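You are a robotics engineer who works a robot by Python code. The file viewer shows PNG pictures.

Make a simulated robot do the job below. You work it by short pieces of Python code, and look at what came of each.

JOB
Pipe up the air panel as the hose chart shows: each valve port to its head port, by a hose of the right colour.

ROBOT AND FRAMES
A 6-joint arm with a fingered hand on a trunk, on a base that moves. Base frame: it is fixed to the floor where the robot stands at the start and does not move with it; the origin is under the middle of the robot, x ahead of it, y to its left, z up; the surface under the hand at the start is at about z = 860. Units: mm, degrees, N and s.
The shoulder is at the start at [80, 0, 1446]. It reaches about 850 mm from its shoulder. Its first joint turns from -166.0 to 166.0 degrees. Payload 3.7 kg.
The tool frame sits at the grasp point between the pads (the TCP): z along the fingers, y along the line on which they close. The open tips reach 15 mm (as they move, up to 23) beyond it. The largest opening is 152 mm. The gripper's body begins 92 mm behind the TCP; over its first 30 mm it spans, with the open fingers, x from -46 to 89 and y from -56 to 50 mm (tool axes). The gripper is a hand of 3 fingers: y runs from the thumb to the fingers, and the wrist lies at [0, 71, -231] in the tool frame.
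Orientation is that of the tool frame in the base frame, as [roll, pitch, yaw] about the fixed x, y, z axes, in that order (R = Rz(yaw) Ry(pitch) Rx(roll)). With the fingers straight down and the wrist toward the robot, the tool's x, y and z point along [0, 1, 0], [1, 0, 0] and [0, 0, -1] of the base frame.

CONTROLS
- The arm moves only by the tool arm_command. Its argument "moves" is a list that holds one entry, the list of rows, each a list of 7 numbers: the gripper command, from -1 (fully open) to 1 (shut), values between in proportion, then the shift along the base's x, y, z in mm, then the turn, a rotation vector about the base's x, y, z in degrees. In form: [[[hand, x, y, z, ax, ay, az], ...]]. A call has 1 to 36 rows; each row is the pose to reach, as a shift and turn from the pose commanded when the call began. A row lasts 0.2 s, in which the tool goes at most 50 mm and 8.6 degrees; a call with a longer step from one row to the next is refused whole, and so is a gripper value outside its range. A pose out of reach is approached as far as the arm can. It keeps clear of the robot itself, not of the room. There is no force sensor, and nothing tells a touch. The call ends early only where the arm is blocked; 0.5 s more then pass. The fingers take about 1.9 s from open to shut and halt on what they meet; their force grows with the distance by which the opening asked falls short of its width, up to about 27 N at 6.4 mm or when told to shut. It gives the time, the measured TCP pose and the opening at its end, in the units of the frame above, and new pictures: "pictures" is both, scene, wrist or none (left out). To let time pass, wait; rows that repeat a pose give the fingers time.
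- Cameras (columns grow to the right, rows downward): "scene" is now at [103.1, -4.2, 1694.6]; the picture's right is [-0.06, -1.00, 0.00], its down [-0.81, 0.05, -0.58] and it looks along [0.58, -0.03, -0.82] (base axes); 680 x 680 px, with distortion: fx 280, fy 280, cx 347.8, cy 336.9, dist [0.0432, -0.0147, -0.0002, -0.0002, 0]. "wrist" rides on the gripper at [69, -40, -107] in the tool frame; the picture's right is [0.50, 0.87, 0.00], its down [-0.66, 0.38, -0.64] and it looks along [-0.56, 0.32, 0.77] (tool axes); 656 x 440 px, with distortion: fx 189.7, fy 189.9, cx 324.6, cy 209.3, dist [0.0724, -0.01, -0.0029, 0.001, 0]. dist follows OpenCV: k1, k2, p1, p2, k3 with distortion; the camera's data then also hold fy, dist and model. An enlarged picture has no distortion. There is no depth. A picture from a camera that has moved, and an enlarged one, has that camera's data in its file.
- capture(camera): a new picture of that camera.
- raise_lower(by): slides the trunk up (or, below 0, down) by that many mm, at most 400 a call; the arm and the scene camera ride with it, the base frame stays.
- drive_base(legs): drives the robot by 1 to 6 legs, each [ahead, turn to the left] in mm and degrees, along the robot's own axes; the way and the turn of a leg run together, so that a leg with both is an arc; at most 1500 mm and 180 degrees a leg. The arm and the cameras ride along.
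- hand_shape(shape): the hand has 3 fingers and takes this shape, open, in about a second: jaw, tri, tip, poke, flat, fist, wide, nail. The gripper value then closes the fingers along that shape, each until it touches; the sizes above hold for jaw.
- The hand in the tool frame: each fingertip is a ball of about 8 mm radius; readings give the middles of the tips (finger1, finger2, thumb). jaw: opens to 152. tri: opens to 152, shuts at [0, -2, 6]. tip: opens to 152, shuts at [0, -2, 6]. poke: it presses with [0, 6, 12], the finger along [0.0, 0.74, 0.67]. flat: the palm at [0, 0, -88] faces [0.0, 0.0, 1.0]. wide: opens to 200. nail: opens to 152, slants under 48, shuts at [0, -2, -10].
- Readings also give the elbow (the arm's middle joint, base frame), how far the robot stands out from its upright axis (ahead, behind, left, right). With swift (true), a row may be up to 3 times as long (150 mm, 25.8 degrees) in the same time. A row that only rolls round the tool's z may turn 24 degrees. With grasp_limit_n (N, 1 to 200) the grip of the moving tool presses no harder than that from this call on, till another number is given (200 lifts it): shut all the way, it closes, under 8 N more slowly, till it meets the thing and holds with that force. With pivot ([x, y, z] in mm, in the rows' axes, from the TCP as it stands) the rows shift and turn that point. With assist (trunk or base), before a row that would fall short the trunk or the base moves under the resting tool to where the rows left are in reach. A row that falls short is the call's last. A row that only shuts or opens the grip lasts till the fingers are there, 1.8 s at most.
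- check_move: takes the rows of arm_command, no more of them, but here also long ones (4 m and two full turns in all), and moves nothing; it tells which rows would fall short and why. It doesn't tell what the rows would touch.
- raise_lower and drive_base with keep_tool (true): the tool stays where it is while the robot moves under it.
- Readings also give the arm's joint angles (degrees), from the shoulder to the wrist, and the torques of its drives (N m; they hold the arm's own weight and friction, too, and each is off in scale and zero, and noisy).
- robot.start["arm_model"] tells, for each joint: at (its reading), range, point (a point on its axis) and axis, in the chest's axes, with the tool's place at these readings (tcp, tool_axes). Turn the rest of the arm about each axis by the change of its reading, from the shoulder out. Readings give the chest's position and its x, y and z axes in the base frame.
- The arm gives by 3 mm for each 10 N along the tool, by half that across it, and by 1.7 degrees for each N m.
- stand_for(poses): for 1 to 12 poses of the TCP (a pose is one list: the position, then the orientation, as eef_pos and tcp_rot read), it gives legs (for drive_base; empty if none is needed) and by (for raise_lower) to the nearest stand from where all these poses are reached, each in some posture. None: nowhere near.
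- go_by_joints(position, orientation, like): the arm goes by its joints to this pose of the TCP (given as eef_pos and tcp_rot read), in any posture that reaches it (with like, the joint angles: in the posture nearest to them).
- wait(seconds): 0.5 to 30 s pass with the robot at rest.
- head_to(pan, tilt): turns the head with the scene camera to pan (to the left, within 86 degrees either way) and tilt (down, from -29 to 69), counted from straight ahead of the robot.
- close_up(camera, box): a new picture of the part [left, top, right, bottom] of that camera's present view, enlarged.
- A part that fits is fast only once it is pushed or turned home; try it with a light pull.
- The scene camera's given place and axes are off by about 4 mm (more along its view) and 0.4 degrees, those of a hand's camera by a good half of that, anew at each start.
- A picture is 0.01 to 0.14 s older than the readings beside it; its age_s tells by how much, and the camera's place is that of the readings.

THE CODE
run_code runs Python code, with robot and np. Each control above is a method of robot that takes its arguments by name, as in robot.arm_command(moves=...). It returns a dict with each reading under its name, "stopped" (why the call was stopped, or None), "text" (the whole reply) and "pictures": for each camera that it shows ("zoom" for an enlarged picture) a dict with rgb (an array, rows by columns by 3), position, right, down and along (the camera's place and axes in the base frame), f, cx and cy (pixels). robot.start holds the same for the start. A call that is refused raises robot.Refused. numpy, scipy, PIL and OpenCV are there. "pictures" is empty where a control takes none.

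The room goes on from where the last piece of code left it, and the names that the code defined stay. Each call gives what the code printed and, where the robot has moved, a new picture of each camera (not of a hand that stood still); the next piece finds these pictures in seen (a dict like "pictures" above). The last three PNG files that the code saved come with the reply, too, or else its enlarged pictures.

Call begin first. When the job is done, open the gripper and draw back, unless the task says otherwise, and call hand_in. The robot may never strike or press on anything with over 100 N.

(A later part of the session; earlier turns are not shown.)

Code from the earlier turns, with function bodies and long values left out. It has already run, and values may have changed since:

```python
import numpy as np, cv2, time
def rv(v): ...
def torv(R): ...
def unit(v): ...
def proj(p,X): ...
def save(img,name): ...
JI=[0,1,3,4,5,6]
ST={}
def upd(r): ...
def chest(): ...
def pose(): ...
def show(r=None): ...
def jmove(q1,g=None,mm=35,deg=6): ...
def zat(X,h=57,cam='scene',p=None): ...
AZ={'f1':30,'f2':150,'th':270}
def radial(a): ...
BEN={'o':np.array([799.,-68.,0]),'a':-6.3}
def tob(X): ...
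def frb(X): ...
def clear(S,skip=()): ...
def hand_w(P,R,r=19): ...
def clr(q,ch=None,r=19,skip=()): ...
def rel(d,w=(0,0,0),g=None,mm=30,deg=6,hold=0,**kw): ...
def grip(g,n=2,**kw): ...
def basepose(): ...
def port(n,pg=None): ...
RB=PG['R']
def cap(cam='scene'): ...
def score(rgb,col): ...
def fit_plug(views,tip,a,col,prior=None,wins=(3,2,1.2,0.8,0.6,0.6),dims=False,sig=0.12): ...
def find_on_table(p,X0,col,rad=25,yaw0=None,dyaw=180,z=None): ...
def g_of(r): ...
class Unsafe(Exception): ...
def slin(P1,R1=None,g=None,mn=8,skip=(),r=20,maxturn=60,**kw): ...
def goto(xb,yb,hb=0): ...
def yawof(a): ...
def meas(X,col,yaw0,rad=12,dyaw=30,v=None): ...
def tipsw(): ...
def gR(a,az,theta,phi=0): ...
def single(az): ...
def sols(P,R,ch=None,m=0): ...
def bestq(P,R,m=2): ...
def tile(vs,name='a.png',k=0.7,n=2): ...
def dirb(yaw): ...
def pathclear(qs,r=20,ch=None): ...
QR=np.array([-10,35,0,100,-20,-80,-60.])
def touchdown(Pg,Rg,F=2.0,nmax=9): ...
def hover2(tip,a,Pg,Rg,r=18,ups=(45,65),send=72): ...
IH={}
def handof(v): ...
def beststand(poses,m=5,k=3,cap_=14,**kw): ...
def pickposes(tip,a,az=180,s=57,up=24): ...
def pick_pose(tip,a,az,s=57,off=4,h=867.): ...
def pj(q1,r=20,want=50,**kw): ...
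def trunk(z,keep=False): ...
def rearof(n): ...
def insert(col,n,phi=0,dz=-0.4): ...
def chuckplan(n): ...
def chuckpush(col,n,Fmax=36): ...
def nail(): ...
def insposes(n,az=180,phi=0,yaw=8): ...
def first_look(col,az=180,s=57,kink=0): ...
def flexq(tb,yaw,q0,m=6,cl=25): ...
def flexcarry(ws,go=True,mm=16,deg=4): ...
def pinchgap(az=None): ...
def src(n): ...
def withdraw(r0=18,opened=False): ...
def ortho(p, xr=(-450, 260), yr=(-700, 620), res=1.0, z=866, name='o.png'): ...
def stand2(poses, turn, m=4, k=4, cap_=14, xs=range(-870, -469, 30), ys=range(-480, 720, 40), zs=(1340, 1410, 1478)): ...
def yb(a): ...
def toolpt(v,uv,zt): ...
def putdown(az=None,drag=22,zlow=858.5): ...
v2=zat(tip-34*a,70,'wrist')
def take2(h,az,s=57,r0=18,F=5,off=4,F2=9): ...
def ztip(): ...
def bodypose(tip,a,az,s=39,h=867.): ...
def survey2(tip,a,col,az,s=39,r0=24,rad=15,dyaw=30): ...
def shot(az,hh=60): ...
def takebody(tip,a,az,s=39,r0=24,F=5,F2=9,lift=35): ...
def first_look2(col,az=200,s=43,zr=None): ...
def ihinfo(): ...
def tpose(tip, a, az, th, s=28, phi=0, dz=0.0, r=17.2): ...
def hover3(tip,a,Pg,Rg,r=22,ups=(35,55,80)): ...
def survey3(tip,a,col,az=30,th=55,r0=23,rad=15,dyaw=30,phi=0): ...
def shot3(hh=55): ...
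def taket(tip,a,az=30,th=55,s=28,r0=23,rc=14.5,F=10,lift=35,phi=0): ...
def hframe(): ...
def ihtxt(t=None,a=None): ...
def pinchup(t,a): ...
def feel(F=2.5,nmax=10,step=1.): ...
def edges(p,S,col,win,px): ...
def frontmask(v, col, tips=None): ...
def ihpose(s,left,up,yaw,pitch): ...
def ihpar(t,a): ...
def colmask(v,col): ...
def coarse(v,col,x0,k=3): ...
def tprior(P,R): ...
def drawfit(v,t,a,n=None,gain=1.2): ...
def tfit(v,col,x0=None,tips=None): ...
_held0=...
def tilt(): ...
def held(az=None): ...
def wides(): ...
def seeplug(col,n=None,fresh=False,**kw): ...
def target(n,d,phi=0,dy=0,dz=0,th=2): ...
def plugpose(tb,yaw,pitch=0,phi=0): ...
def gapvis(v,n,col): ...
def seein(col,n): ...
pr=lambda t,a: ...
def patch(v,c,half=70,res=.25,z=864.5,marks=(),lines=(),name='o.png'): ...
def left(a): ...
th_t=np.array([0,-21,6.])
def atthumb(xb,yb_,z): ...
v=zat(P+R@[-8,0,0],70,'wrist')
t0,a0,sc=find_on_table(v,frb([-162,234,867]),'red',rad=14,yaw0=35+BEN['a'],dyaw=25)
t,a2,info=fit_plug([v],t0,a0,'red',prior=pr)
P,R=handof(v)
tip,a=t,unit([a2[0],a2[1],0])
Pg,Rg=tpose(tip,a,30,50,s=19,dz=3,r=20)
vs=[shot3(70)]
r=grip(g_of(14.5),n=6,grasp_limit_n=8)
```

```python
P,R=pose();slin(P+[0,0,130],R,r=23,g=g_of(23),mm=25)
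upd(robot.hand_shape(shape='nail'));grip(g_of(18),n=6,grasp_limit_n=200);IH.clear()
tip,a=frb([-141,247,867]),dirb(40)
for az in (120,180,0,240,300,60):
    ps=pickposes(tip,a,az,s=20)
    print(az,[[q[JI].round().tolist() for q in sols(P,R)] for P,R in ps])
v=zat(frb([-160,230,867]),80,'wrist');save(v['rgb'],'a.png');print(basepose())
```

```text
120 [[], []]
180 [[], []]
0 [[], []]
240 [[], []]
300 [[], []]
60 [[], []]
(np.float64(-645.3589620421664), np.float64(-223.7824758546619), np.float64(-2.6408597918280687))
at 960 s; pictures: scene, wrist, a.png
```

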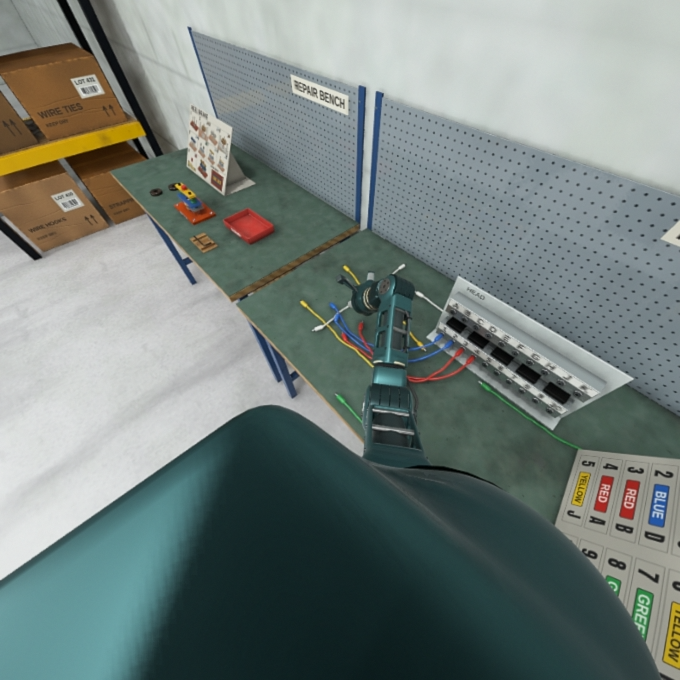

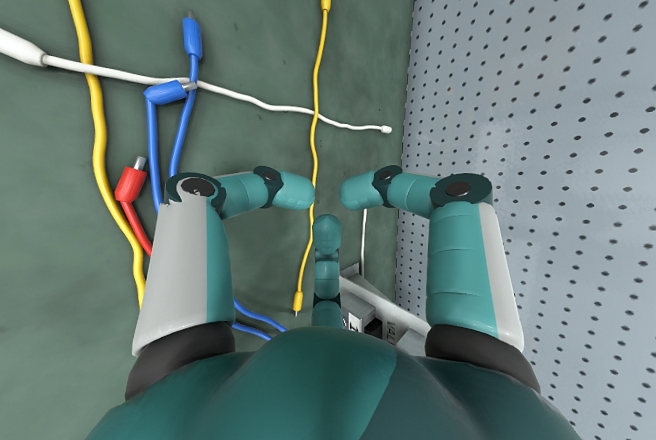

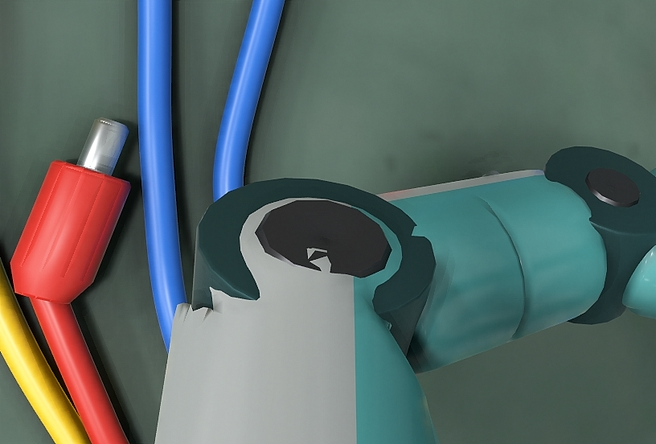

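```python
z=zat(frb([-160,230,867]),32);tip,a,sc=find_on_table(z,frb([-155,228,867]),'red',rad=20,yaw0=35+BEN['a'],dyaw=35);print(tob(tip),yb(a),sc)
_=patch(z,(-160,230),70,marks=[(tip,2),(tip-42*a,2)])
for az in (120,180,0,240,300,60):
    ps=pickposes(tip,a,az,s=22,up=40)+pickposes(frb([-450,55,867]),dirb(155),az,s=22,up=40)
    print(az,stand2(ps,115,k=2,xs=range(-870,-469,40),ys=range(-280,600,50),zs=(1400,1478)))
```

```text
[[-116.28  241.88  867.  ]] 40.0 0.75
120 []
180 [(-510, -80, 1478, 20, 0, [[-56, 31, 41, -38, -86, -67], [-56, 27, 57, -38, -95, -74], [-119, -37, 113, -39, -56, -110], [-119, -39, 123, -36, -62, -115]]), (-470, -80, 1478, 14, 0, [[-60, 25, 52, -37, -92, -66], [-60, 22, 65, -38, -101, -73], [-141, -33, 112, -41, -72, -93], [-141, -35, 122, -40, -78, -99]])]
0 [(-590, 120, 1478, 7, 0, [[-7, 27, 49, 33, -98, 55], [-7, 24, 63, 34, -108, 61], [3, -30, 111, -37, -96, -67], [3, -32, 120, -38, -103, -72]]), (-550, 120, 1478, 4, 0, [[-7, 17, 64, 34, -103, 59], [-7, 16, 75, 35, -111, 64], [5, -36, 113, -37, -92, -66], [5, -38, 123, -38, -98, -71]])]
240 []
300 [(-470, -130, 1478, 13, 0, [[-52, 14, 68, 16, -45, 154], [-52, 13, 79, 14, -54, 158], [-81, -19, 104, 39, -95, 76], [-81, -20, 114, 40, -102, 81]]), (-470, -80, 1478, 13, 0, [[-47, 7, 78, 20, -49, 149], [-47, 6, 88, 17, -58, 152], [-77, -27, 109, 38, -95, 71], [-77, -28, 119, 39, -102, 77]])]
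60 []
at 960 s; pictures: o.png
```

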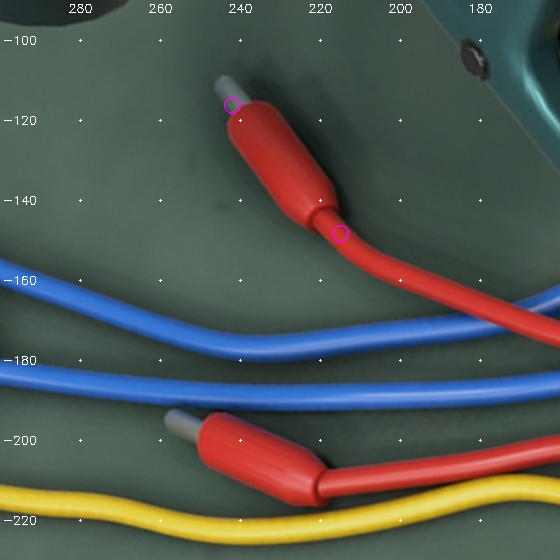

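```python
tip=frb([-109,246,867]);a=dirb(37)
ps=pickposes(tip,a,180,s=27,up=50)+pickposes(frb([-290,200,900]),dirb(90),180,s=27,up=40)
for s in stand2(ps,55,k=5,xs=range(-870,-469,25),ys=range(-280,600,30),zs=(1400,1478)): print(s)
ps=pickposes(frb([-290,200,900]),dirb(90),180,s=27,up=40)+pickposes(frb([-455,50,867]),dirb(150),180,s=27,up=40)
for s in stand2(ps,60,k=5,xs=range(-970,-569,25),ys=range(-380,600,30),zs=(1400,1478)): print(s)
ps=pickposes(tip,a,0,s=27,up=50)+pickposes(frb([-290,200,900]),dirb(90),0,s=27,up=40)
for s in stand2(ps,55,k=3,xs=range(-870,-469,25),ys=range(-280,600,30),zs=(1400,1478)): print(s)
ps=pickposes(frb([-290,200,900]),dirb(90),0,s=27,up=40)+pickposes(frb([-455,50,867]),dirb(150),0,s=27,up=40)
for s in stand2(ps,60,k=3,xs=range(-970,-569,25),ys=range(-380,600,30),zs=(1400,1478)): print(s)
```

```text
(-620, -70, 1400, 14, 0, [[-45, 45, 32, -40, -84, -76], [-45, 41, 51, -40, -96, -85], [-54, 0, 103, -32, -80, -127], [-54, 2, 111, -31, -87, -131]])
(-595, -70, 1400, 14, 0, [[-47, 38, 45, -39, -91, -78], [-47, 36, 59, -40, -101, -86], [-58, -2, 106, -34, -82, -124], [-58, -1, 114, -33, -89, -128]])
(-645, -40, 1400, 15, 0, [[-40, 44, 33, -40, -82, -79], [-40, 40, 52, -40, -94, -89], [-47, -1, 105, -29, -76, -133], [-47, 0, 112, -28, -84, -137]])
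(-620, -40, 1400, 17, 0, [[-42, 37, 47, -40, -89, -82], [-42, 36, 61, -40, -98, -90], [-51, -4, 108, -30, -78, -130], [-51, -2, 115, -30, -86, -135]])
(-520, -70, 1478, 18, 0, [[-54, 32, 39, -38, -85, -65], [-54, 27, 59, -38, -97, -75], [-73, -7, 94, -39, -77, -102], [-73, -7, 103, -38, -84, -107]])
(-570, -230, 1400, 15, 0, [[-73, 22, 74, -38, -84, -107], [-73, 22, 82, -38, -90, -112], [-84, -16, 119, -17, -67, -154], [-84, -15, 127, -16, -75, -157]])
(-570, -230, 1478, 20, 0, [[-73, 25, 51, -41, -68, -94], [-73, 22, 65, -39, -77, -102], [-84, -15, 102, -20, -51, -148], [-84, -16, 111, -18, -59, -152]])
(-570, -200, 1400, 14, 0, [[-71, 16, 82, -38, -85, -110], [-71, 17, 90, -38, -92, -115], [-83, -21, 123, -16, -65, -155], [-83, -20, 131, -15, -74, -158]])
(-570, -200, 1478, 20, 0, [[-71, 18, 62, -40, -71, -98], [-71, 17, 74, -38, -78, -105], [-83, -20, 105, -19, -49, -149], [-83, -21, 115, -17, -57, -152]])
(-570, -260, 1400, 15, 0, [[-74, 27, 65, -39, -81, -104], [-74, 27, 74, -38, -88, -109], [-85, -11, 115, -17, -68, -154], [-85, -10, 122, -16, -76, -157]])
(-470, -160, 1478, 6, 0, [[-47, 33, 37, 43, -68, 84], [-47, 28, 58, 40, -80, 95], [-62, 15, 68, 35, -101, 63], [-62, 13, 78, 37, -109, 69]])
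at 960 s; pictures: none, as the robot has not moved
```

```python
ps=pickposes(tip,a,0,s=27,up=40)
for s in beststand(ps,m=4,k=4,xs=range(-700,-469,15),ys=range(60,400,30),zs=(1440,1478)): print(s)
ps=pickposes(frb([-280,190,900]),dirb(90),0,s=27,up=20)+pickposes(frb([-455,50,867]),dirb(150),0,s=27,up=40)
for s in beststand(ps,m=2,k=4,xs=range(-800,-469,15),ys=range(60,400,30),zs=(1440,1478)): print(s)
print(ST.keys())
print({k:v for k,v in ST.items() if 'stand' in k})
```

```text
(-595, 60, 1478, 16, 0, [[-14, 31, 40, 36, -90, 61], [-14, 27, 57, 37, -99, 68]])
(-580, 60, 1478, 14, 0, [[-15, 27, 48, 37, -92, 64], [-15, 24, 62, 37, -101, 70]])
(-610, 90, 1478, 14, 0, [[-10, 34, 35, 35, -90, 56], [-10, 29, 53, 36, -101, 64]])
(-565, 60, 1478, 13, 0, [[-15, 23, 55, 37, -94, 66], [-15, 21, 67, 38, -102, 72]])
(-680, 390, 1478, 5, 0, [[30, 36, 31, -19, -102, -28], [30, 32, 43, -20, -110, -31], [55, 11, 73, -39, -70, -105], [55, 10, 84, -37, -77, -111]])
(-725, 300, 1478, 3, 0, [[17, 39, 26, -11, -103, -16], [17, 34, 40, -12, -112, -18], [38, 4, 82, -40, -82, -94], [38, 4, 91, -40, -88, -100]])
(-710, 330, 1478, 3, 0, [[21, 36, 30, -14, -104, -20], [21, 32, 43, -15, -112, -22], [44, 6, 80, -40, -78, -98], [44, 5, 90, -39, -85, -104]])
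(-695, 360, 1478, 3, 0, [[26, 35, 32, -17, -104, -24], [26, 32, 44, -17, -112, -27], [50, 8, 77, -39, -74, -102], [50, 7, 87, -38, -81, -108]])
dict_keys(['stopped', 'text', 't', 'eef_pos', 'tcp_rot', 'grip_width', 'shape', 'fingertips', 'joint angles', 'joint torques', 'elbow', 'trunk travel left (down, up)', 'robot x, y, heading', 'stands out', 'chest position', 'chest axes', 'head pan, tilt', 'arm_model', "joints allow a turn about the tool's z of", 'out of reach, approached as far as the arm can'])
{'stands out': [543.0, 268.0, 504.0, 304.0]}
at 960 s; pictures: none, as the robot has not moved
```

```python
code='''
def surveyb(tip,a,col,az,s=27,r0=23,rad=15,dyaw=30,prior=None):
    Pg,Rg=pick_pose(tip,a,az,s,off=5);print('grasp q',bestq(Pg,Rg,1).round())
    Ph=None;c,Rc=chest();lat=unit(np.cross([0,0,1],Pg-c-Rc@[80,0,0]))
    for tl in (0,8,16,24):
        Rh=rv(-lat*tl)@Rg
        try: Ph=hover2(tip,a,Pg,Rh,r0,send=60);break
        except Unsafe: pass
    if Ph is None: raise Unsafe('no hover')
    if np.linalg.norm(pose()[0]-Ph)>100 or np.linalg.norm(torv(pose()[1]@Rh.T))>25: pj(bestq(Ph,Rh),r=r0,g=g_of(r0))
    slin(Ph,Rh,g=g_of(r0),r=r0,hold=1)
    v=zat(tip-30*a,80,'wrist');t,a2,v=meas(tip-24*a,col,yawof(a),rad=rad,v=v,dyaw=dyaw)
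    Pg,Rg=pick_pose(t,a2,az,s,off=5);patch(v,tob(t-27*a2)[0],60,res=.3,marks=[(Pg+Rg@(radial(k)*r0),8) for k in AZ.values()]+[(t,1.5),(t-42*a2,1.5)]);IH['sv']=v
    return t,a2
def takeb(tip,a,col,az,s=27,r0=23,F=5,lift=22,off=5):
    Pg,Rg=pick_pose(tip,a,az,s,off=off)
    slin(Pg+[0,0,22],Rg,g=g_of(r0),mm=15,r=r0,mn=1,skip=('table',));touchdown(Pg,Rg)
    r=grip(1,n=2,grasp_limit_n=F);print('shut',r['fingertips'],r['grip_width']);v0=shot(az)
    rel([0,0,10],mm=3.4)
    if lift>10: rel([0,0,lift-10],mm=8,hold=1)
    print('lifted',ST['fingertips'],ST['grip_width'])
    IH.clear();IH.update(az=az,col=col,mode='body',a=radial(az),t=s*radial(az)+off*radial(single(az))+[0,0,-9])
    tile([v0,shot(az)],k=.7)
def _gap3(az=None):
    T=np.array(ST['fingertips']);sd=radial(single(az or IH['az']));d=np.sort(T@sd);return d[2]-d[:2].mean()
def held(az=None):
    if IH.get('mode')=='body': return 14.3<_gap3(az)<33
    if not tilt(): return _held0(az)
    w=cap('wrist');P,R=handof(w);t,a=IH['t'],IH['a'];u=np.round(proj(w,np.array([P+R@(t-s*a) for s in (30,33,36,39)]))).astype(int)
    return colmask(w,IH['col'])[u[:,1],u[:,0]].max()>.5
'''
open('lib49.py','w').write(code);exec(code)
pj(QR,r=23);goto(-590,65,0);trunk(1478)
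tip,a=surveyb(tip,a,'red',0,rad=18)
```

```text
base [-594.69   64.28   -0.74]
grasp q [-15.  31.   0.  42.  36. -90.  61.]
plug [716.38 188.22 868.66] b [-112.8   243.71  868.66] yaw 30.1 [(29, 76, 111)] 0.91
at 984 s; pictures: scene, wrist, o.png
```

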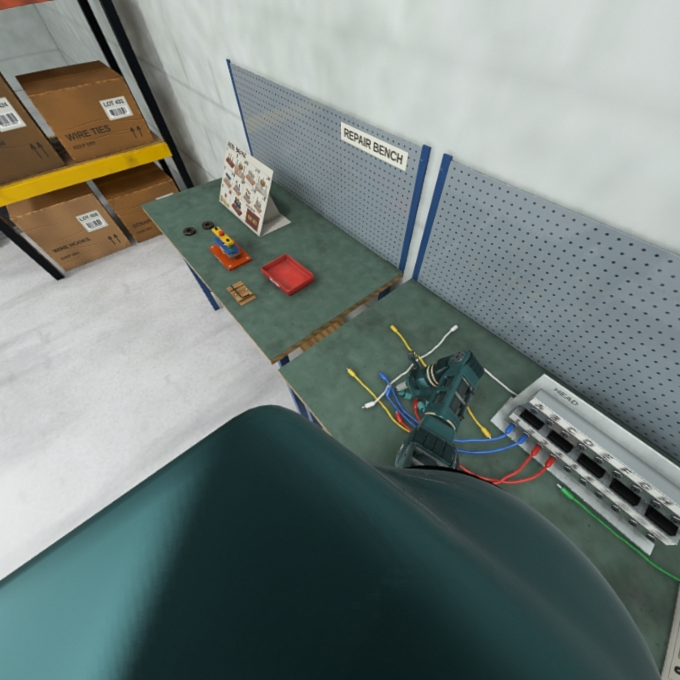

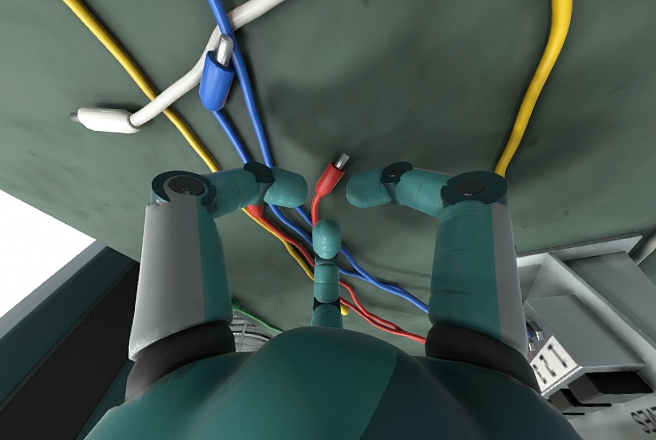

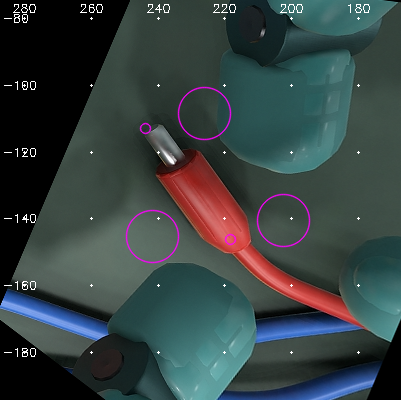

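```python
takeb(tip,a,'red',0,s=27,lift=40)
ws=[([-230,235,935],70),([-350,170,925],110),([-440,70,900],140)]
flexcarry(ws,go=False)
```

```text
touch [(870.2, 0.4), (870.0, 0.2), (870.1, 0.5), (868.6, -0.0), (868.4, 1.9), (868.3, 3.1)]
shut [[16.8, 9.5, -10.4], [-13.6, 7.2, -10.3], [0.6, -19.9, -9.8]] 20.9
lifted [[13.2, 8.7, -10.5], [-10.9, 6.7, -9.7], [0.2, -19.2, -9.8]] 15.7
  via ([-230, 235, 935], 70) pitch 0 roll -45 [-46.  -7.   0. 108.  -5. -98.  65.]
  via ([-350, 170, 925], 110) pitch 0 roll -30 [ -28.  -26.    0.  124.    1. -108.    8.]
  via ([-440, 70, 900], 140) pitch 0 roll -15 [  -2.  -33.    0.  123.  -19. -106.  -51.]
  clear 38.6 15.3 yaw change 103
at 993 s; pictures: scene, wrist, a.png
```

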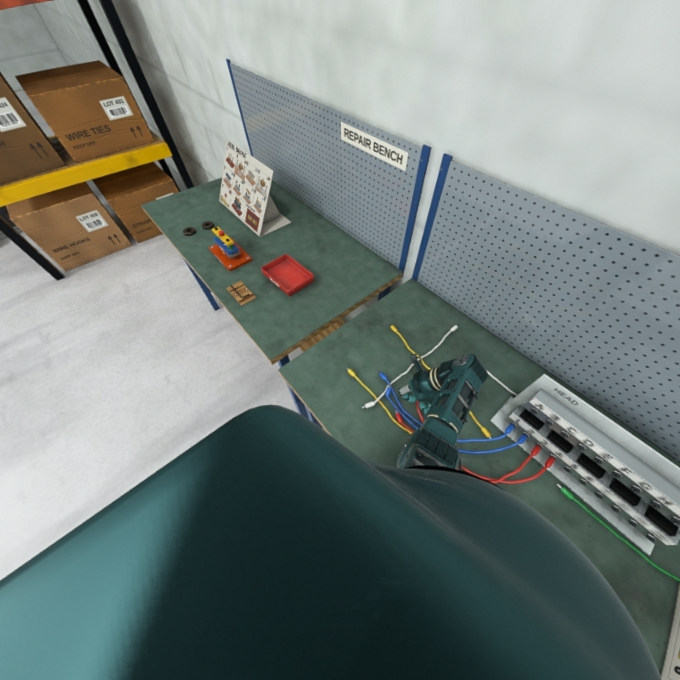

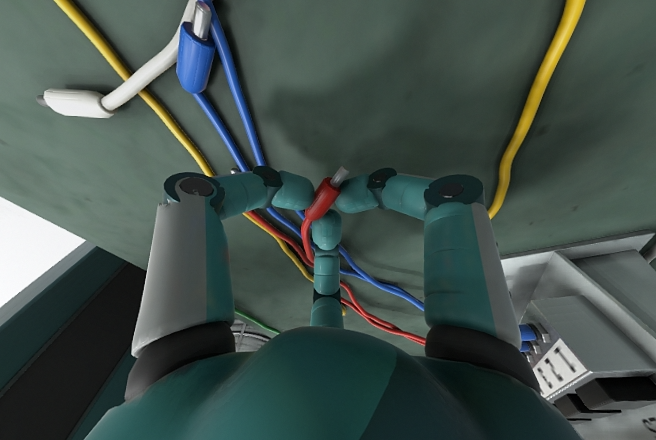

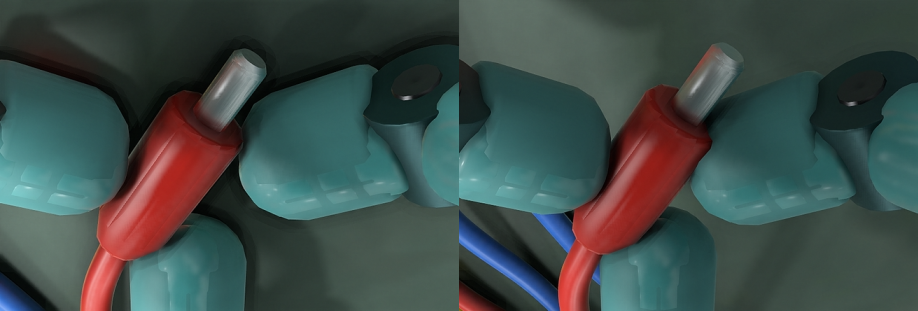

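```python
flexcarry([([-230,235,945],70),([-340,175,935],105)])
upd(robot.drive_base(legs=[[-110,0]],keep_tool=True));print(basepose(),held())
flexcarry([([-410,110,915],130),([-448,55,890],150)]);show();print(ST['fingertips'])
```

```text
via ([-230, 235, 945], 70) pitch 0 roll -45 [ -46.   -7.    0.  110.   -5. -100.   65.]
  via ([-340, 175, 935], 105) pitch 0 roll -45 [-37. -34.   0. 125.  -2. -87.  22.]
  clear 38.6 20.0 yaw change 68
(np.float64(-709.6913149302482), np.float64(60.61815419366149), np.float64(-0.8408597918280689)) True
  via ([-410, 110, 915], 130) pitch 0 roll -30 [  -0.  -17.    0.  116.   -7. -106.  -42.]
  via ([-448, 55, 890], 150) pitch 0 roll -15 [   1.  -15.    0.  110.  -23. -106.  -66.]
  clear 45.4 30.4 yaw change 57
t 1009.6 pos [386.7, 31.7, 880.9] rot [165.3, -0.3, 143.2] w 16.3 q [0.7, -14.6, 0.0, 109.3, -22.9, -106.2, -66.0] stop None
[[13.6, 8.0, -9.5], [-11.3, 6.6, -10.2], [-0.7, -17.8, -9.8]]
at 1010 s; pictures: scene, wrist
```

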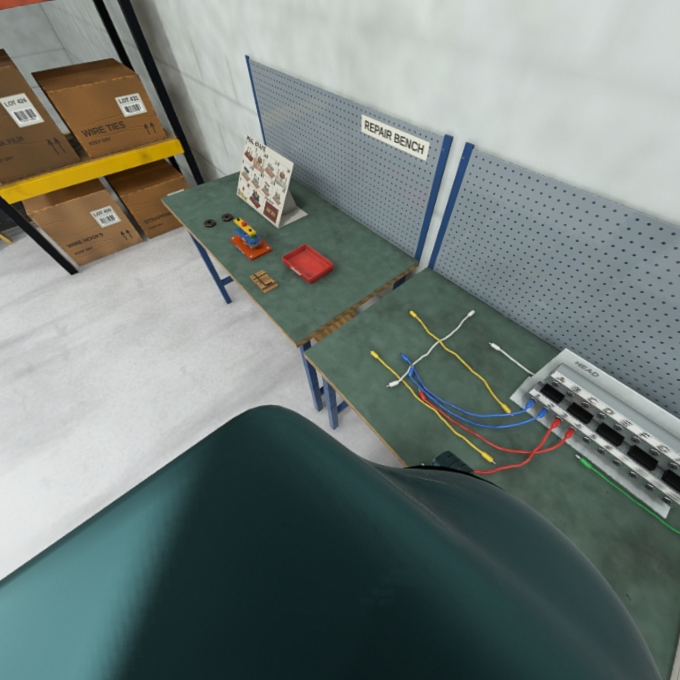

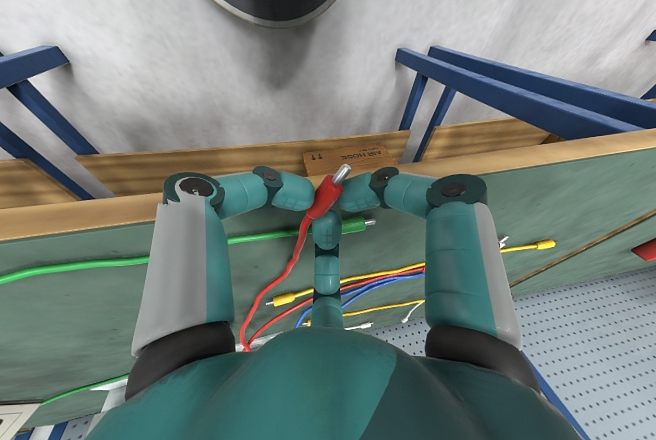

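```python
P,R=pose();slin(P+RB@[-4,-8,-16],R,r=17,mn=3,mm=6);grip(g_of(28),n=5,grasp_limit_n=200);slin(pose()[0]+RB@[-10,0,35],R,r=28,mn=3,mm=8,hold=2)
upd(robot.wait(seconds=1.5));v=zat(frb([-420,30,845]),90,'wrist');save(v['rgb'],'a.png')
```

```text
at 1016 s; pictures: scene, wrist, a.png
```

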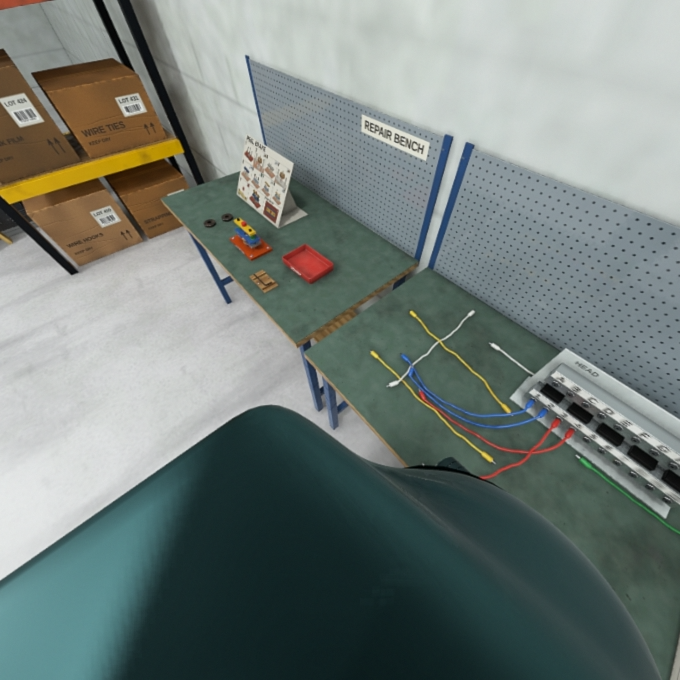

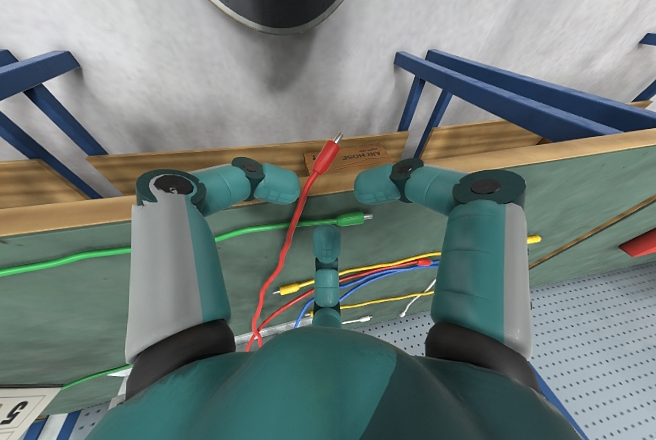

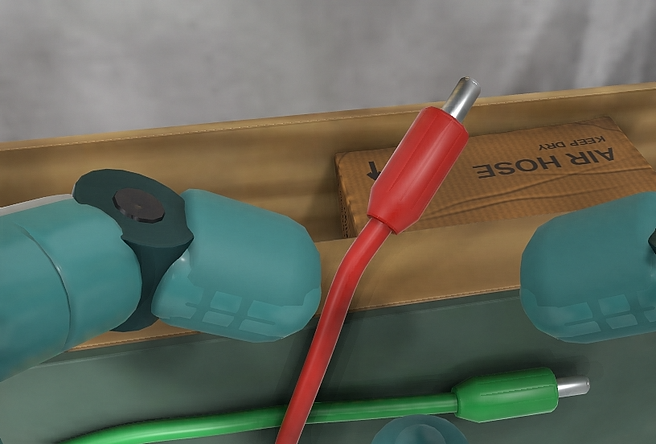

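```python
code='''
def ray(v,u): return unit(np.array(v['along'])+np.array(v['right'])*(u[0]-v['cx'])/v['f']+np.array(v['down'])*(u[1]-v['cy'])/v['f'])
def tri2(vs,us):
    A=np.zeros((3,3));b=np.zeros(3)
    for v,u in zip(vs,us): d=ray(v,u);M=np.eye(3)-np.outer(d,d);A+=M;b+=M@v['position']
    return np.linalg.solve(A,b)
def blobplug(v,col,X0):
    k=v['f']/((X0-v['position'])@v['along']);m=(colmask(v,col)>.6).astype(np.uint8);m=cv2.morphologyEx(m,cv2.MORPH_CLOSE,np.ones((5,5),np.uint8))
    r=int(4.7*k);o=cv2.morphologyEx(m,cv2.MORPH_OPEN,cv2.getStructuringElement(cv2.MORPH_ELLIPSE,(2*r+1,2*r+1)))
    n,L,st,ce=cv2.connectedComponentsWithStats(o);u0=proj(v,X0)
    if n<2: raise Unsafe('no blob')
    i=1+np.argmin(np.linalg.norm(ce[1:]-u0,axis=1));Y=np.argwhere(L==i)[:,::-1].astype(float);c=Y.mean(0);d=np.linalg.svd(Y-c,full_matrices=False)[2][0];s=(Y-c)@d
    T=np.argwhere((m>0)&(o==0))[:,::-1]-c;T=T[np.linalg.norm(T,axis=1)<s.max()+12*k];ts=T@d
    if (ts>s.max()+2*k).sum()>(ts<s.min()-2*k).sum(): d=-d;s=-s
    return c,d,s.max()-s.min()
def plug3d(vs,col,X0):
    B=[blobplug(v,col,X0) for v in vs];c=tri2(vs,[b[0] for b in B]);best=None
    for az in range(0,360,10):
        for el in range(-90,31,8):
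            a=radial(az)*np.cos(np.radians(el))+[0,0,np.sin(np.radians(el))];e=0
            for v,b in zip(vs,B):
                u=proj(v,np.array([c+a*13,c-a*13]));dd=u[0]-u[1];k=v['f']/((c-v['position'])@v['along']);cs=abs(a@unit(c-v['position']))
                e+=(np.linalg.norm(dd-(dd@b[1])*b[1])/k)**2+.3*((dd@b[1]+12*k*cs+3*k-b[2])/k)**2
            if best is None or e<best[0]: best=(e,a)
    a=best[1];t,a,info=fit_plug(vs,c+26*a,a,col,wins=(4,3,2,1.2,.8,.6))
    print('plug',tob(t)[0],'yaw %.0f pitch %.0f'%(yb(a),np.degrees(np.arcsin(a[2]))),'rear',tob(t-42*a)[0],info)
    tile([drawfit(v,t,a) for v in vs],'b.png',k=.6,n=3)
    if min(i[1] for i in info)<25: raise Unsafe('poor fit')
    return t,a
'''
open('lib50.py','w').write(code);exec(code)
X0=frb([-430,35,840]);v1=zat(X0,70,'wrist');P,R=pose()
slin(P+RB@[0,65,10],R,r=28,mm=15,hold=2);v2=zat(X0,70,'wrist')
tip,a=plug3d([v1,v2],'red',X0)
```

```text
Traceback (most recent call last):
  File "code163", line 33, in <module>
    slin(P+RB@[0,65,10],R,r=28,mm=15,hold=2);v2=zat(X0,70,'wrist')
    ~~~~^^^^^^^^^^^^^^^^^^^^^^^^^^^^^^^^^^^^
Unsafe: lin [ -15.57  -15.99    0.    116.51  -19.89 -117.58  -52.17] err 12.9 clear (np.float64(51.2), 'table') dj 5
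at 1016 s; pictures: 1565_zoom.png
```

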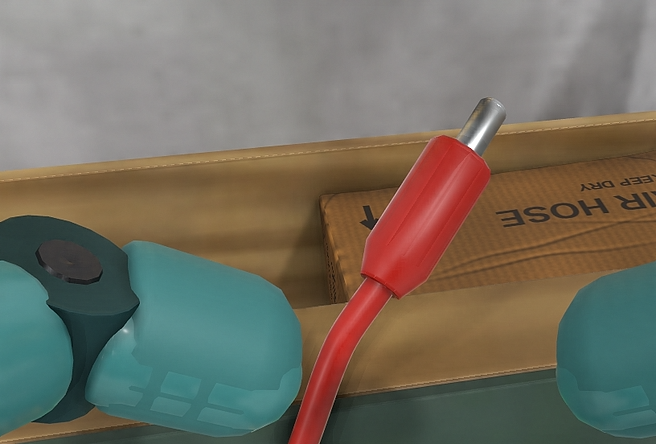

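```python
q=np.array(ST['joint angles'],float);q1=q.copy();q1[0]-=13;print(pathclear([q,q1],28).min());jmove(q1);rel([0,0,0],hold=2);v2=zat(X0,70,'wrist')
tip,a=plug3d([v1,v2],'red',X0)
```

```text
48.6
plug [-469.09   61.98  912.37] yaw 127 pitch 52 rear [-453.53   41.42  879.22] [(1, 16, 108), (0, 27, 104)]
Traceback (most recent call last):
  File "code164", line 2, in <module>
    tip,a=plug3d([v1,v2],'red',X0)
          ~~~~~~^^^^^^^^^^^^^^^^^^
Unsafe: poor fit
at 1018 s; pictures: scene, wrist, b.png
```

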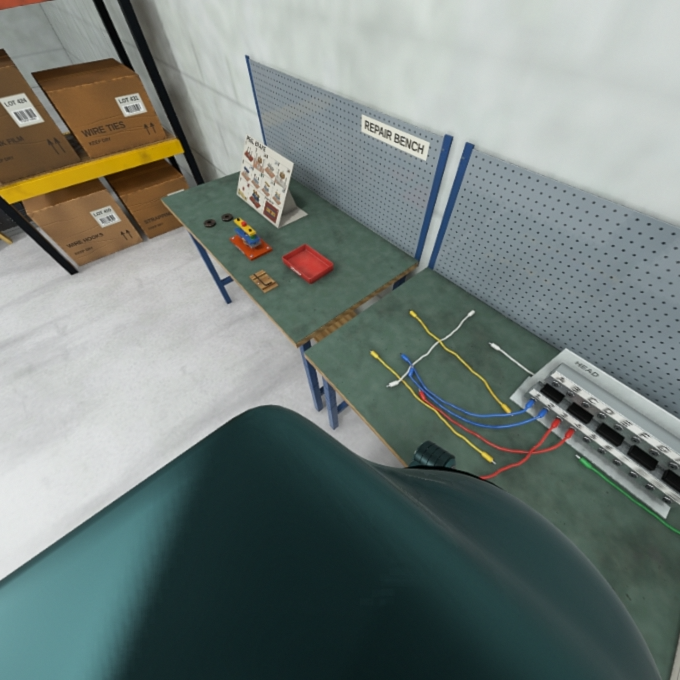

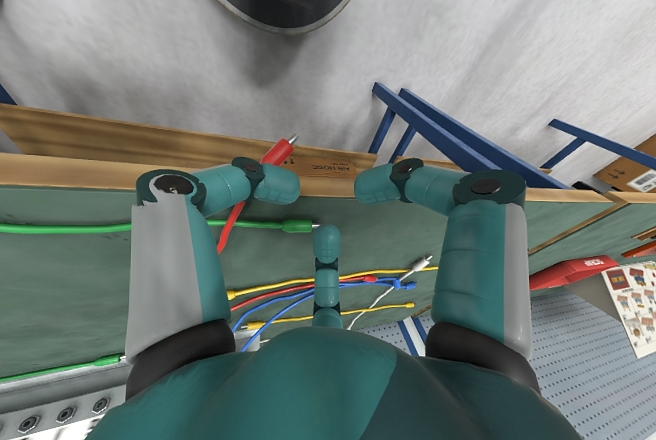

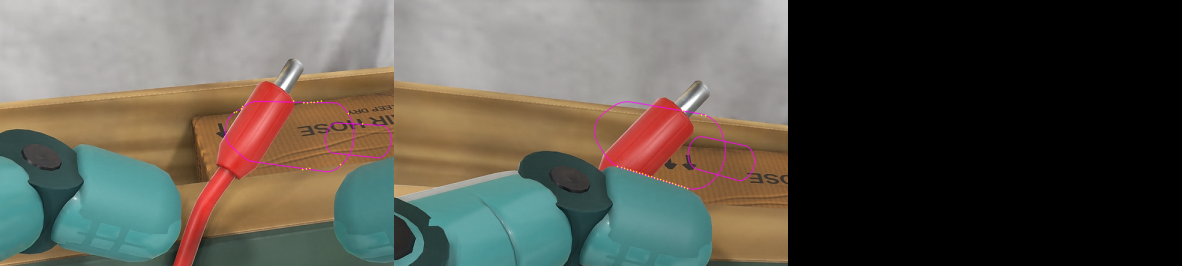

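```python
code='''
def colmask(v,col):
    c=v['rgb'].astype(np.float32)+6;r,g,b=c[...,0],c[...,1],c[...,2];f=lambda x,lo,hi:np.clip((x-lo)/(hi-lo),0,1)
    if col=='red': return f(r/np.maximum(g,b),1.25,1.6)*f(np.abs(g-b)/r,.2,.12)
    if col=='yellow': return f(np.minimum(r,g)/b,1.5,2.1)*f(g/r,.70,.76)*f(g/r,1.1,1.0)
    if col=='blue': return f(b/np.maximum(r,g),1.2,1.45)
    if col=='green': return f(g/np.maximum(r,b),1.25,1.5)
    if col=='white': return f(c.min(2),126,156)*((c.max(2)-c.min(2))<45)
'''
open('lib51.py','w').write(code);exec(code)
q1=q.copy();q1[0]+=10;print(pathclear([np.array(ST['joint angles'],float),q1],28).min());jmove(q1);rel([0,0,0],hold=2);v3=zat(X0,70,'wrist')
tile([(colmask(v,'red')*255).astype(np.uint8)[...,None].repeat(3,2) for v in (v1,v2,v3)]+[v3],'a.png',k=.5,n=4)
tip,a=plug3d([v1,v3],'red',X0)
t,a_,info=fit_plug([v1,v2,v3],tip,a,'red',wins=(1.5,1,.8,.6));print(tob(t),yb(a_),np.degrees(np.arcsin(a_[2])),info)
```

```text
48.8
plug [-441.65   71.76  825.53] yaw 129 pitch -34 rear [-419.64   44.59  848.79] [(25, 26, 111), (32, 32, 110)]
[[-444.25   69.78  831.1 ]] 125.07733836706598 -36.38540287762287 [(23, 24, 110), (2, 33, 110), (14, 22, 111)]
at 1020 s; pictures: scene, wrist, a.png, b.png
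```

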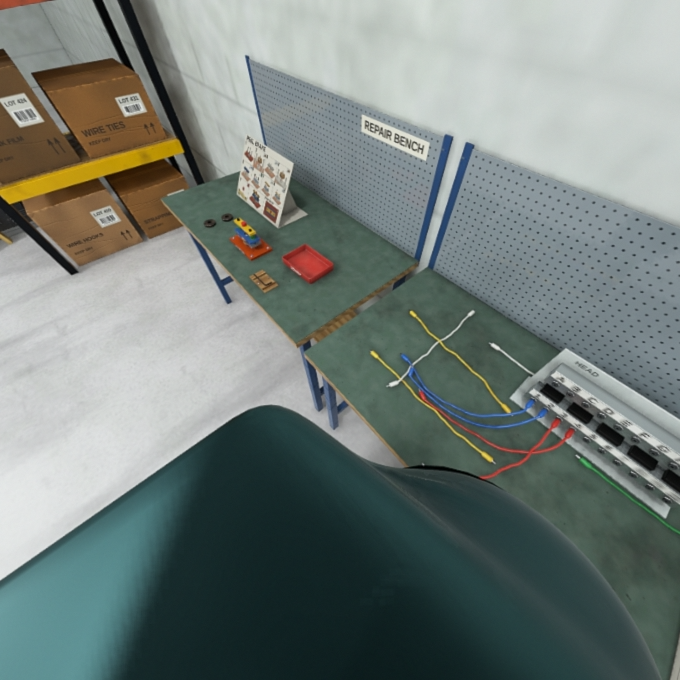

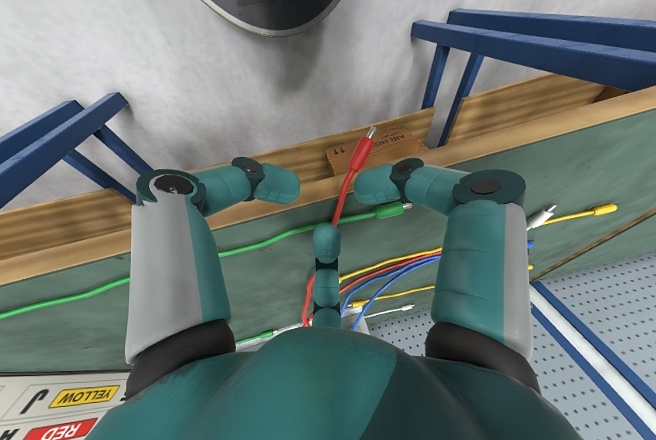

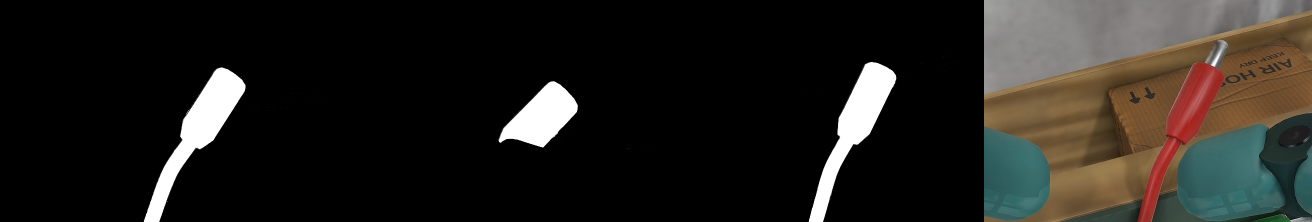

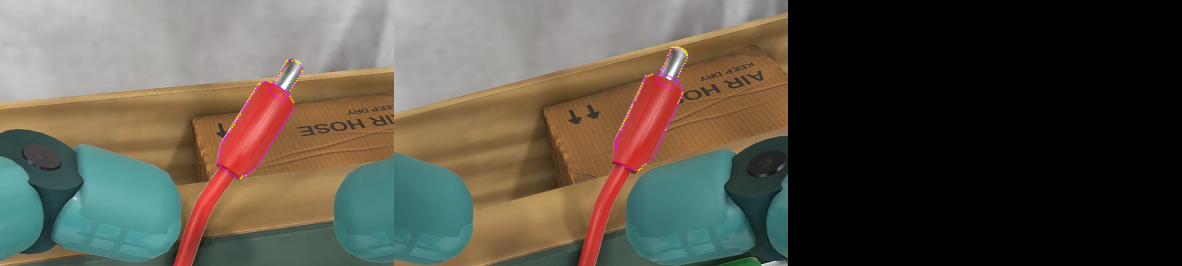

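```python
code='''
if '_score0' not in globals(): _score0=score
def score(rgb,col):
    s=_score0(rgb,col);r,g,b=[rgb[...,i].astype(np.float32)+6 for i in range(3)]
    if col=='red': return np.where(s>0,s*np.clip((.22-np.abs(g-b)/r)/.1,0,1),s)
    if col=='yellow': return np.where(s>0,s*np.clip((g/r-.69)/.07,0,1),s)
    return s
def cpose(tip,a,th=62,phi=0,side=0,s=28):
    # three-finger chuck round the plug, finger1 on top
    R=gR(a,30,th,phi);R=rv(R@radial(30)*side)@R;return tip-s*unit(a)-R@[0,0,6],R
'''
open('lib52.py','w').write(code);exec(code)
tip,a=plug3d([v1,v3],'red',X0)
t,a_,info=fit_plug([v1,v2,v3],tip,a,'red',wins=(1.5,1,.8,.6));print(tob(t),yb(a_),np.degrees(np.arcsin(a_[2])),info);tip,a=t,a_
rel([0,0,0]);slin(pose()[0]+[0,0,40],r=28);print(clr(np.array(ST['joint angles']),r=84))
upd(robot.hand_shape(shape='jaw'));grip(g_of(24),n=5,grasp_limit_n=200)
for th in (50,60,70):
    print(th,[(phi,side,round(clear(hand_w(*cpose(tip,a,th,phi,side),24))['table'])) for phi in (-40,-20,0,20) for side in (-15,0,15)])
```

```text
plug [-443.3    70.7   828.48] yaw 131 pitch -30 rear [-419.31   43.22  849.3 ] [(23, 56, 111), (31, 52, 110)]
[[-444.35   69.58  830.44]] 128.32420630974883 -32.801352139557295 [(8, 11, 112), (15, 47, 113), (33, 75, 112)]
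Traceback (most recent call last):
  File "code166", line 15, in <module>
    rel([0,0,0]);slin(pose()[0]+[0,0,40],r=28);print(clr(np.array(ST['joint angles']),r=84))
                 ~~~~^^^^^^^^^^^^^^^^^^^^^^^^^
Unsafe: lin [  13.    -16.8     0.    123.27  -25.36 -115.95  -73.86] err 4.8 clear (np.float64(60.0), 'table') dj 2
at 1020 s; pictures: scene, wrist, b.png
```

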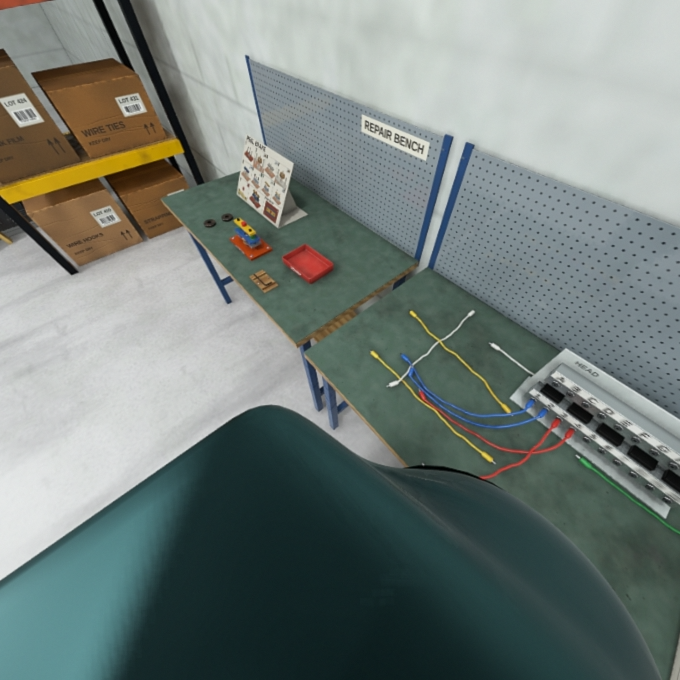

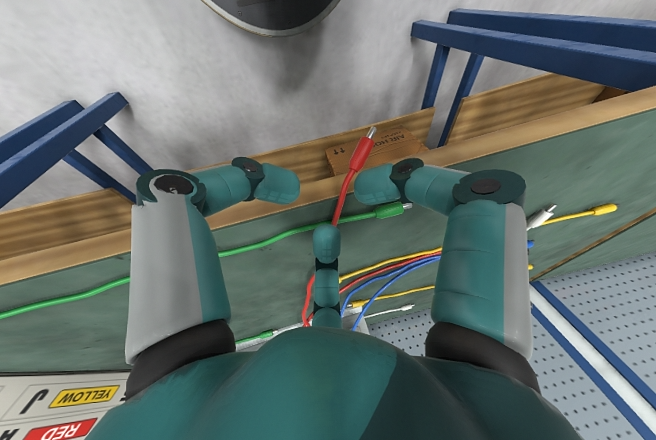

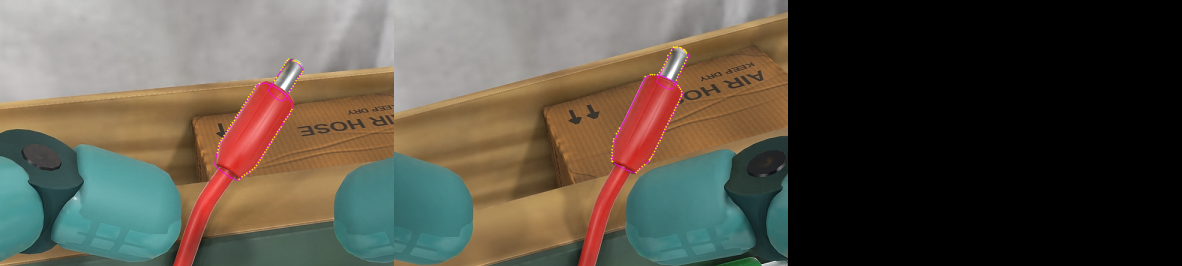

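```python
pj(QR,r=28);upd(robot.hand_shape(shape='jaw'));grip(g_of(24),n=5,grasp_limit_n=200)
U=RB[:,0]
for th in (50,60,70):
    print(th,[(phi,side,round(clear(hand_w(*cpose(tip,a,th,phi,side),23))['table'])) for phi in (-40,-20,0,20) for side in (-15,0,15)])
ins=[cpose(port('B')-45*U,U,62),cpose(port('B')+28*U,U,62)]
for th,phi,side in ((55,-20,0),(55,0,0),(55,20,0),(60,-20,-15),(60,-20,15)):
    P,R=cpose(tip,a,th,phi,side);ps=[(P,R),(P-60*R[:,2]+[0,0,20],R)]
    print(th,phi,side,'z',(RB.T@R[:,2]).round(2),stand2(ps+ins,-128,k=2,xs=range(-970,-469,30),zs=(1270,1340,1410,1478)))
```

```text
50 [(-40, -15, 10), (-40, 0, 7), (-40, 15, 5), (-20, -15, 4), (-20, 0, 1), (-20, 15, -4), (0, -15, -1), (0, 0, -7), (0, 15, -9), (20, -15, -6), (20, 0, -9), (20, 15, -20)]
60 [(-40, -15, 7), (-40, 0, 5), (-40, 15, 3), (-20, -15, 1), (-20, 0, -3), (-20, 15, -6), (0, -15, -5), (0, 0, -8), (0, 15, -13), (20, -15, -7), (20, 0, -14), (20, 15, -25)]
70 [(-40, -15, 3), (-40, 0, 2), (-40, 15, 0), (-20, -15, -4), (-20, 0, -7), (-20, 15, -7), (0, -15, -7), (0, 0, -10), (0, 15, -18), (20, -15, -10), (20, 0, -19), (20, 15, -28)]
55 -20 0 z [-0.09  0.43 -0.9 ] [(-640, 120, 1478, 14, 0, [[34, -17, 102, -17, -86, -118], [39, -14, 116, -18, -101, -128], [37, 12, 91, 50, -93, 11], [31, 23, 74, 49, -85, 11]]), (-610, 80, 1478, 15, 0, [[27, -24, 107, -17, -86, -111], [34, -22, 123, -18, -100, -123], [34, 4, 101, 49, -93, 15], [28, 14, 87, 48, -86, 16]])]
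55 0 0 z [-0.23  0.3  -0.93] [(-610, 240, 1478, 14, 0, [[47, -4, 89, -34, -88, -120], [47, -1, 103, -35, -101, -129], [52, 23, 74, 50, -101, -3], [45, 33, 56, 50, -91, -4]]), (-610, 280, 1478, 15, 0, [[52, 1, 84, -34, -85, -124], [52, 4, 97, -34, -98, -133], [55, 30, 63, 50, -100, -9], [48, 42, 40, 50, -88, -12]])]
55 20 0 z [-0.4   0.19 -0.9 ] [(-580, 320, 1478, 11, 0, [[51, 8, 69, -50, -89, -109], [49, 9, 84, -50, -101, -120], [61, 34, 55, 48, -103, -15], [54, 47, 28, 49, -89, -20]]), (-580, 280, 1478, 10, 0, [[46, 2, 76, -49, -93, -107], [45, 4, 90, -50, -105, -118], [58, 26, 69, 50, -105, -9], [51, 36, 51, 50, -94, -10]])]
60 -20 -15 z [ 0.01  0.65 -0.76] [(-640, 40, 1478, 14, 0, [[32, -20, 101, -2, -87, -114], [42, -18, 114, -3, -101, -125], [25, 5, 100, 47, -86, 20], [21, 16, 84, 46, -80, 20]]), (-640, 0, 1478, 15, 0, [[19, -23, 103, -1, -86, -101], [32, -22, 117, -2, -100, -115], [19, 2, 103, 45, -82, 25], [15, 14, 88, 44, -77, 25]])]
60 -20 15 z [-0.32  0.27 -0.91] [(-640, 200, 1478, 14, 0, [[34, -6, 91, -31, -87, -126], [35, -3, 104, -31, -101, -135], [45, 21, 77, 50, -97, 2], [39, 32, 58, 50, -87, 0]]), (-610, 200, 1478, 15, 0, [[39, -10, 95, -31, -85, -129], [39, -7, 108, -31, -99, -138], [48, 17, 83, 51, -100, 2], [42, 27, 67, 50, -91, 2]])]
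at 1030 s; pictures: scene, wrist
```

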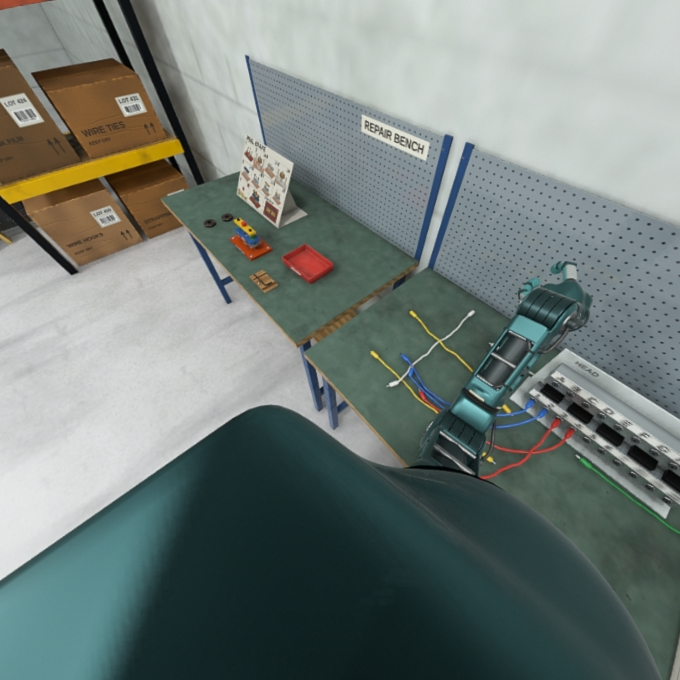

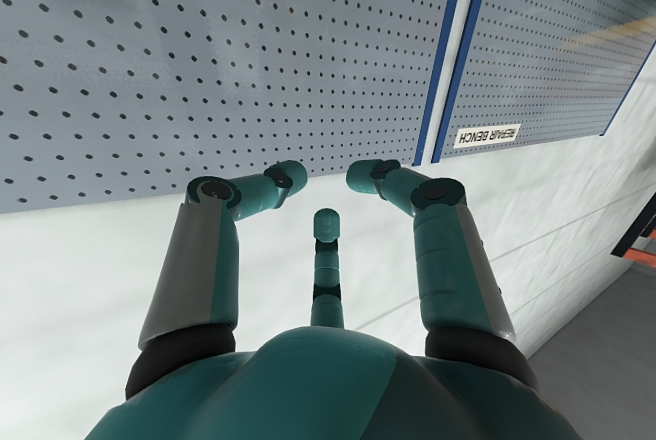

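```python
Pg,Rg=cpose(tip,a,58,-40,0);print((RB.T@Rg[:,2]).round(2),clear(hand_w(Pg,Rg,23))['table'])
Ph=Pg-55*Rg[:,2]+RB@[-8,0,0]
for P,R in [(Pg,Rg),(Ph,Rg)]+ins: print([q[JI].round().tolist() for q in sols(P,R)])
pj(bestq(Ph-40*Rg[:,2]+RB@[-10,0,10],Rg),r=24);slin(Ph,Rg,r=24,mm=15,hold=2)
v4=zat(tip-20*a,60,'wrist');frontmask(v4,'red');t,a_,info=fit_plug([v4],tip,a,'red',wins=(4,3,2,1.2,.8,.6));print(tob(t),yb(a_),np.degrees(np.arcsin(a_[2])),info)
save(drawfit(v4,tip,a),'a.png')
```

```text
[-0.04  0.6  -0.8 ] 5.586204764184053
[[25.0, -12.0, 97.0, -1.0, -81.0, -123.0]]
[[33.0, -11.0, 106.0, -1.0, -91.0, -131.0]]
[[23.0, 17.0, 84.0, 47.0, -83.0, 18.0]]
[[20.0, 30.0, 63.0, 47.0, -74.0, 15.0]]
[[-446.47   72.16  831.16]] 137.7522179669936 -28.49065185358145 [(13, 65, 107)]
at 1036 s; pictures: scene, wrist, a.png
```

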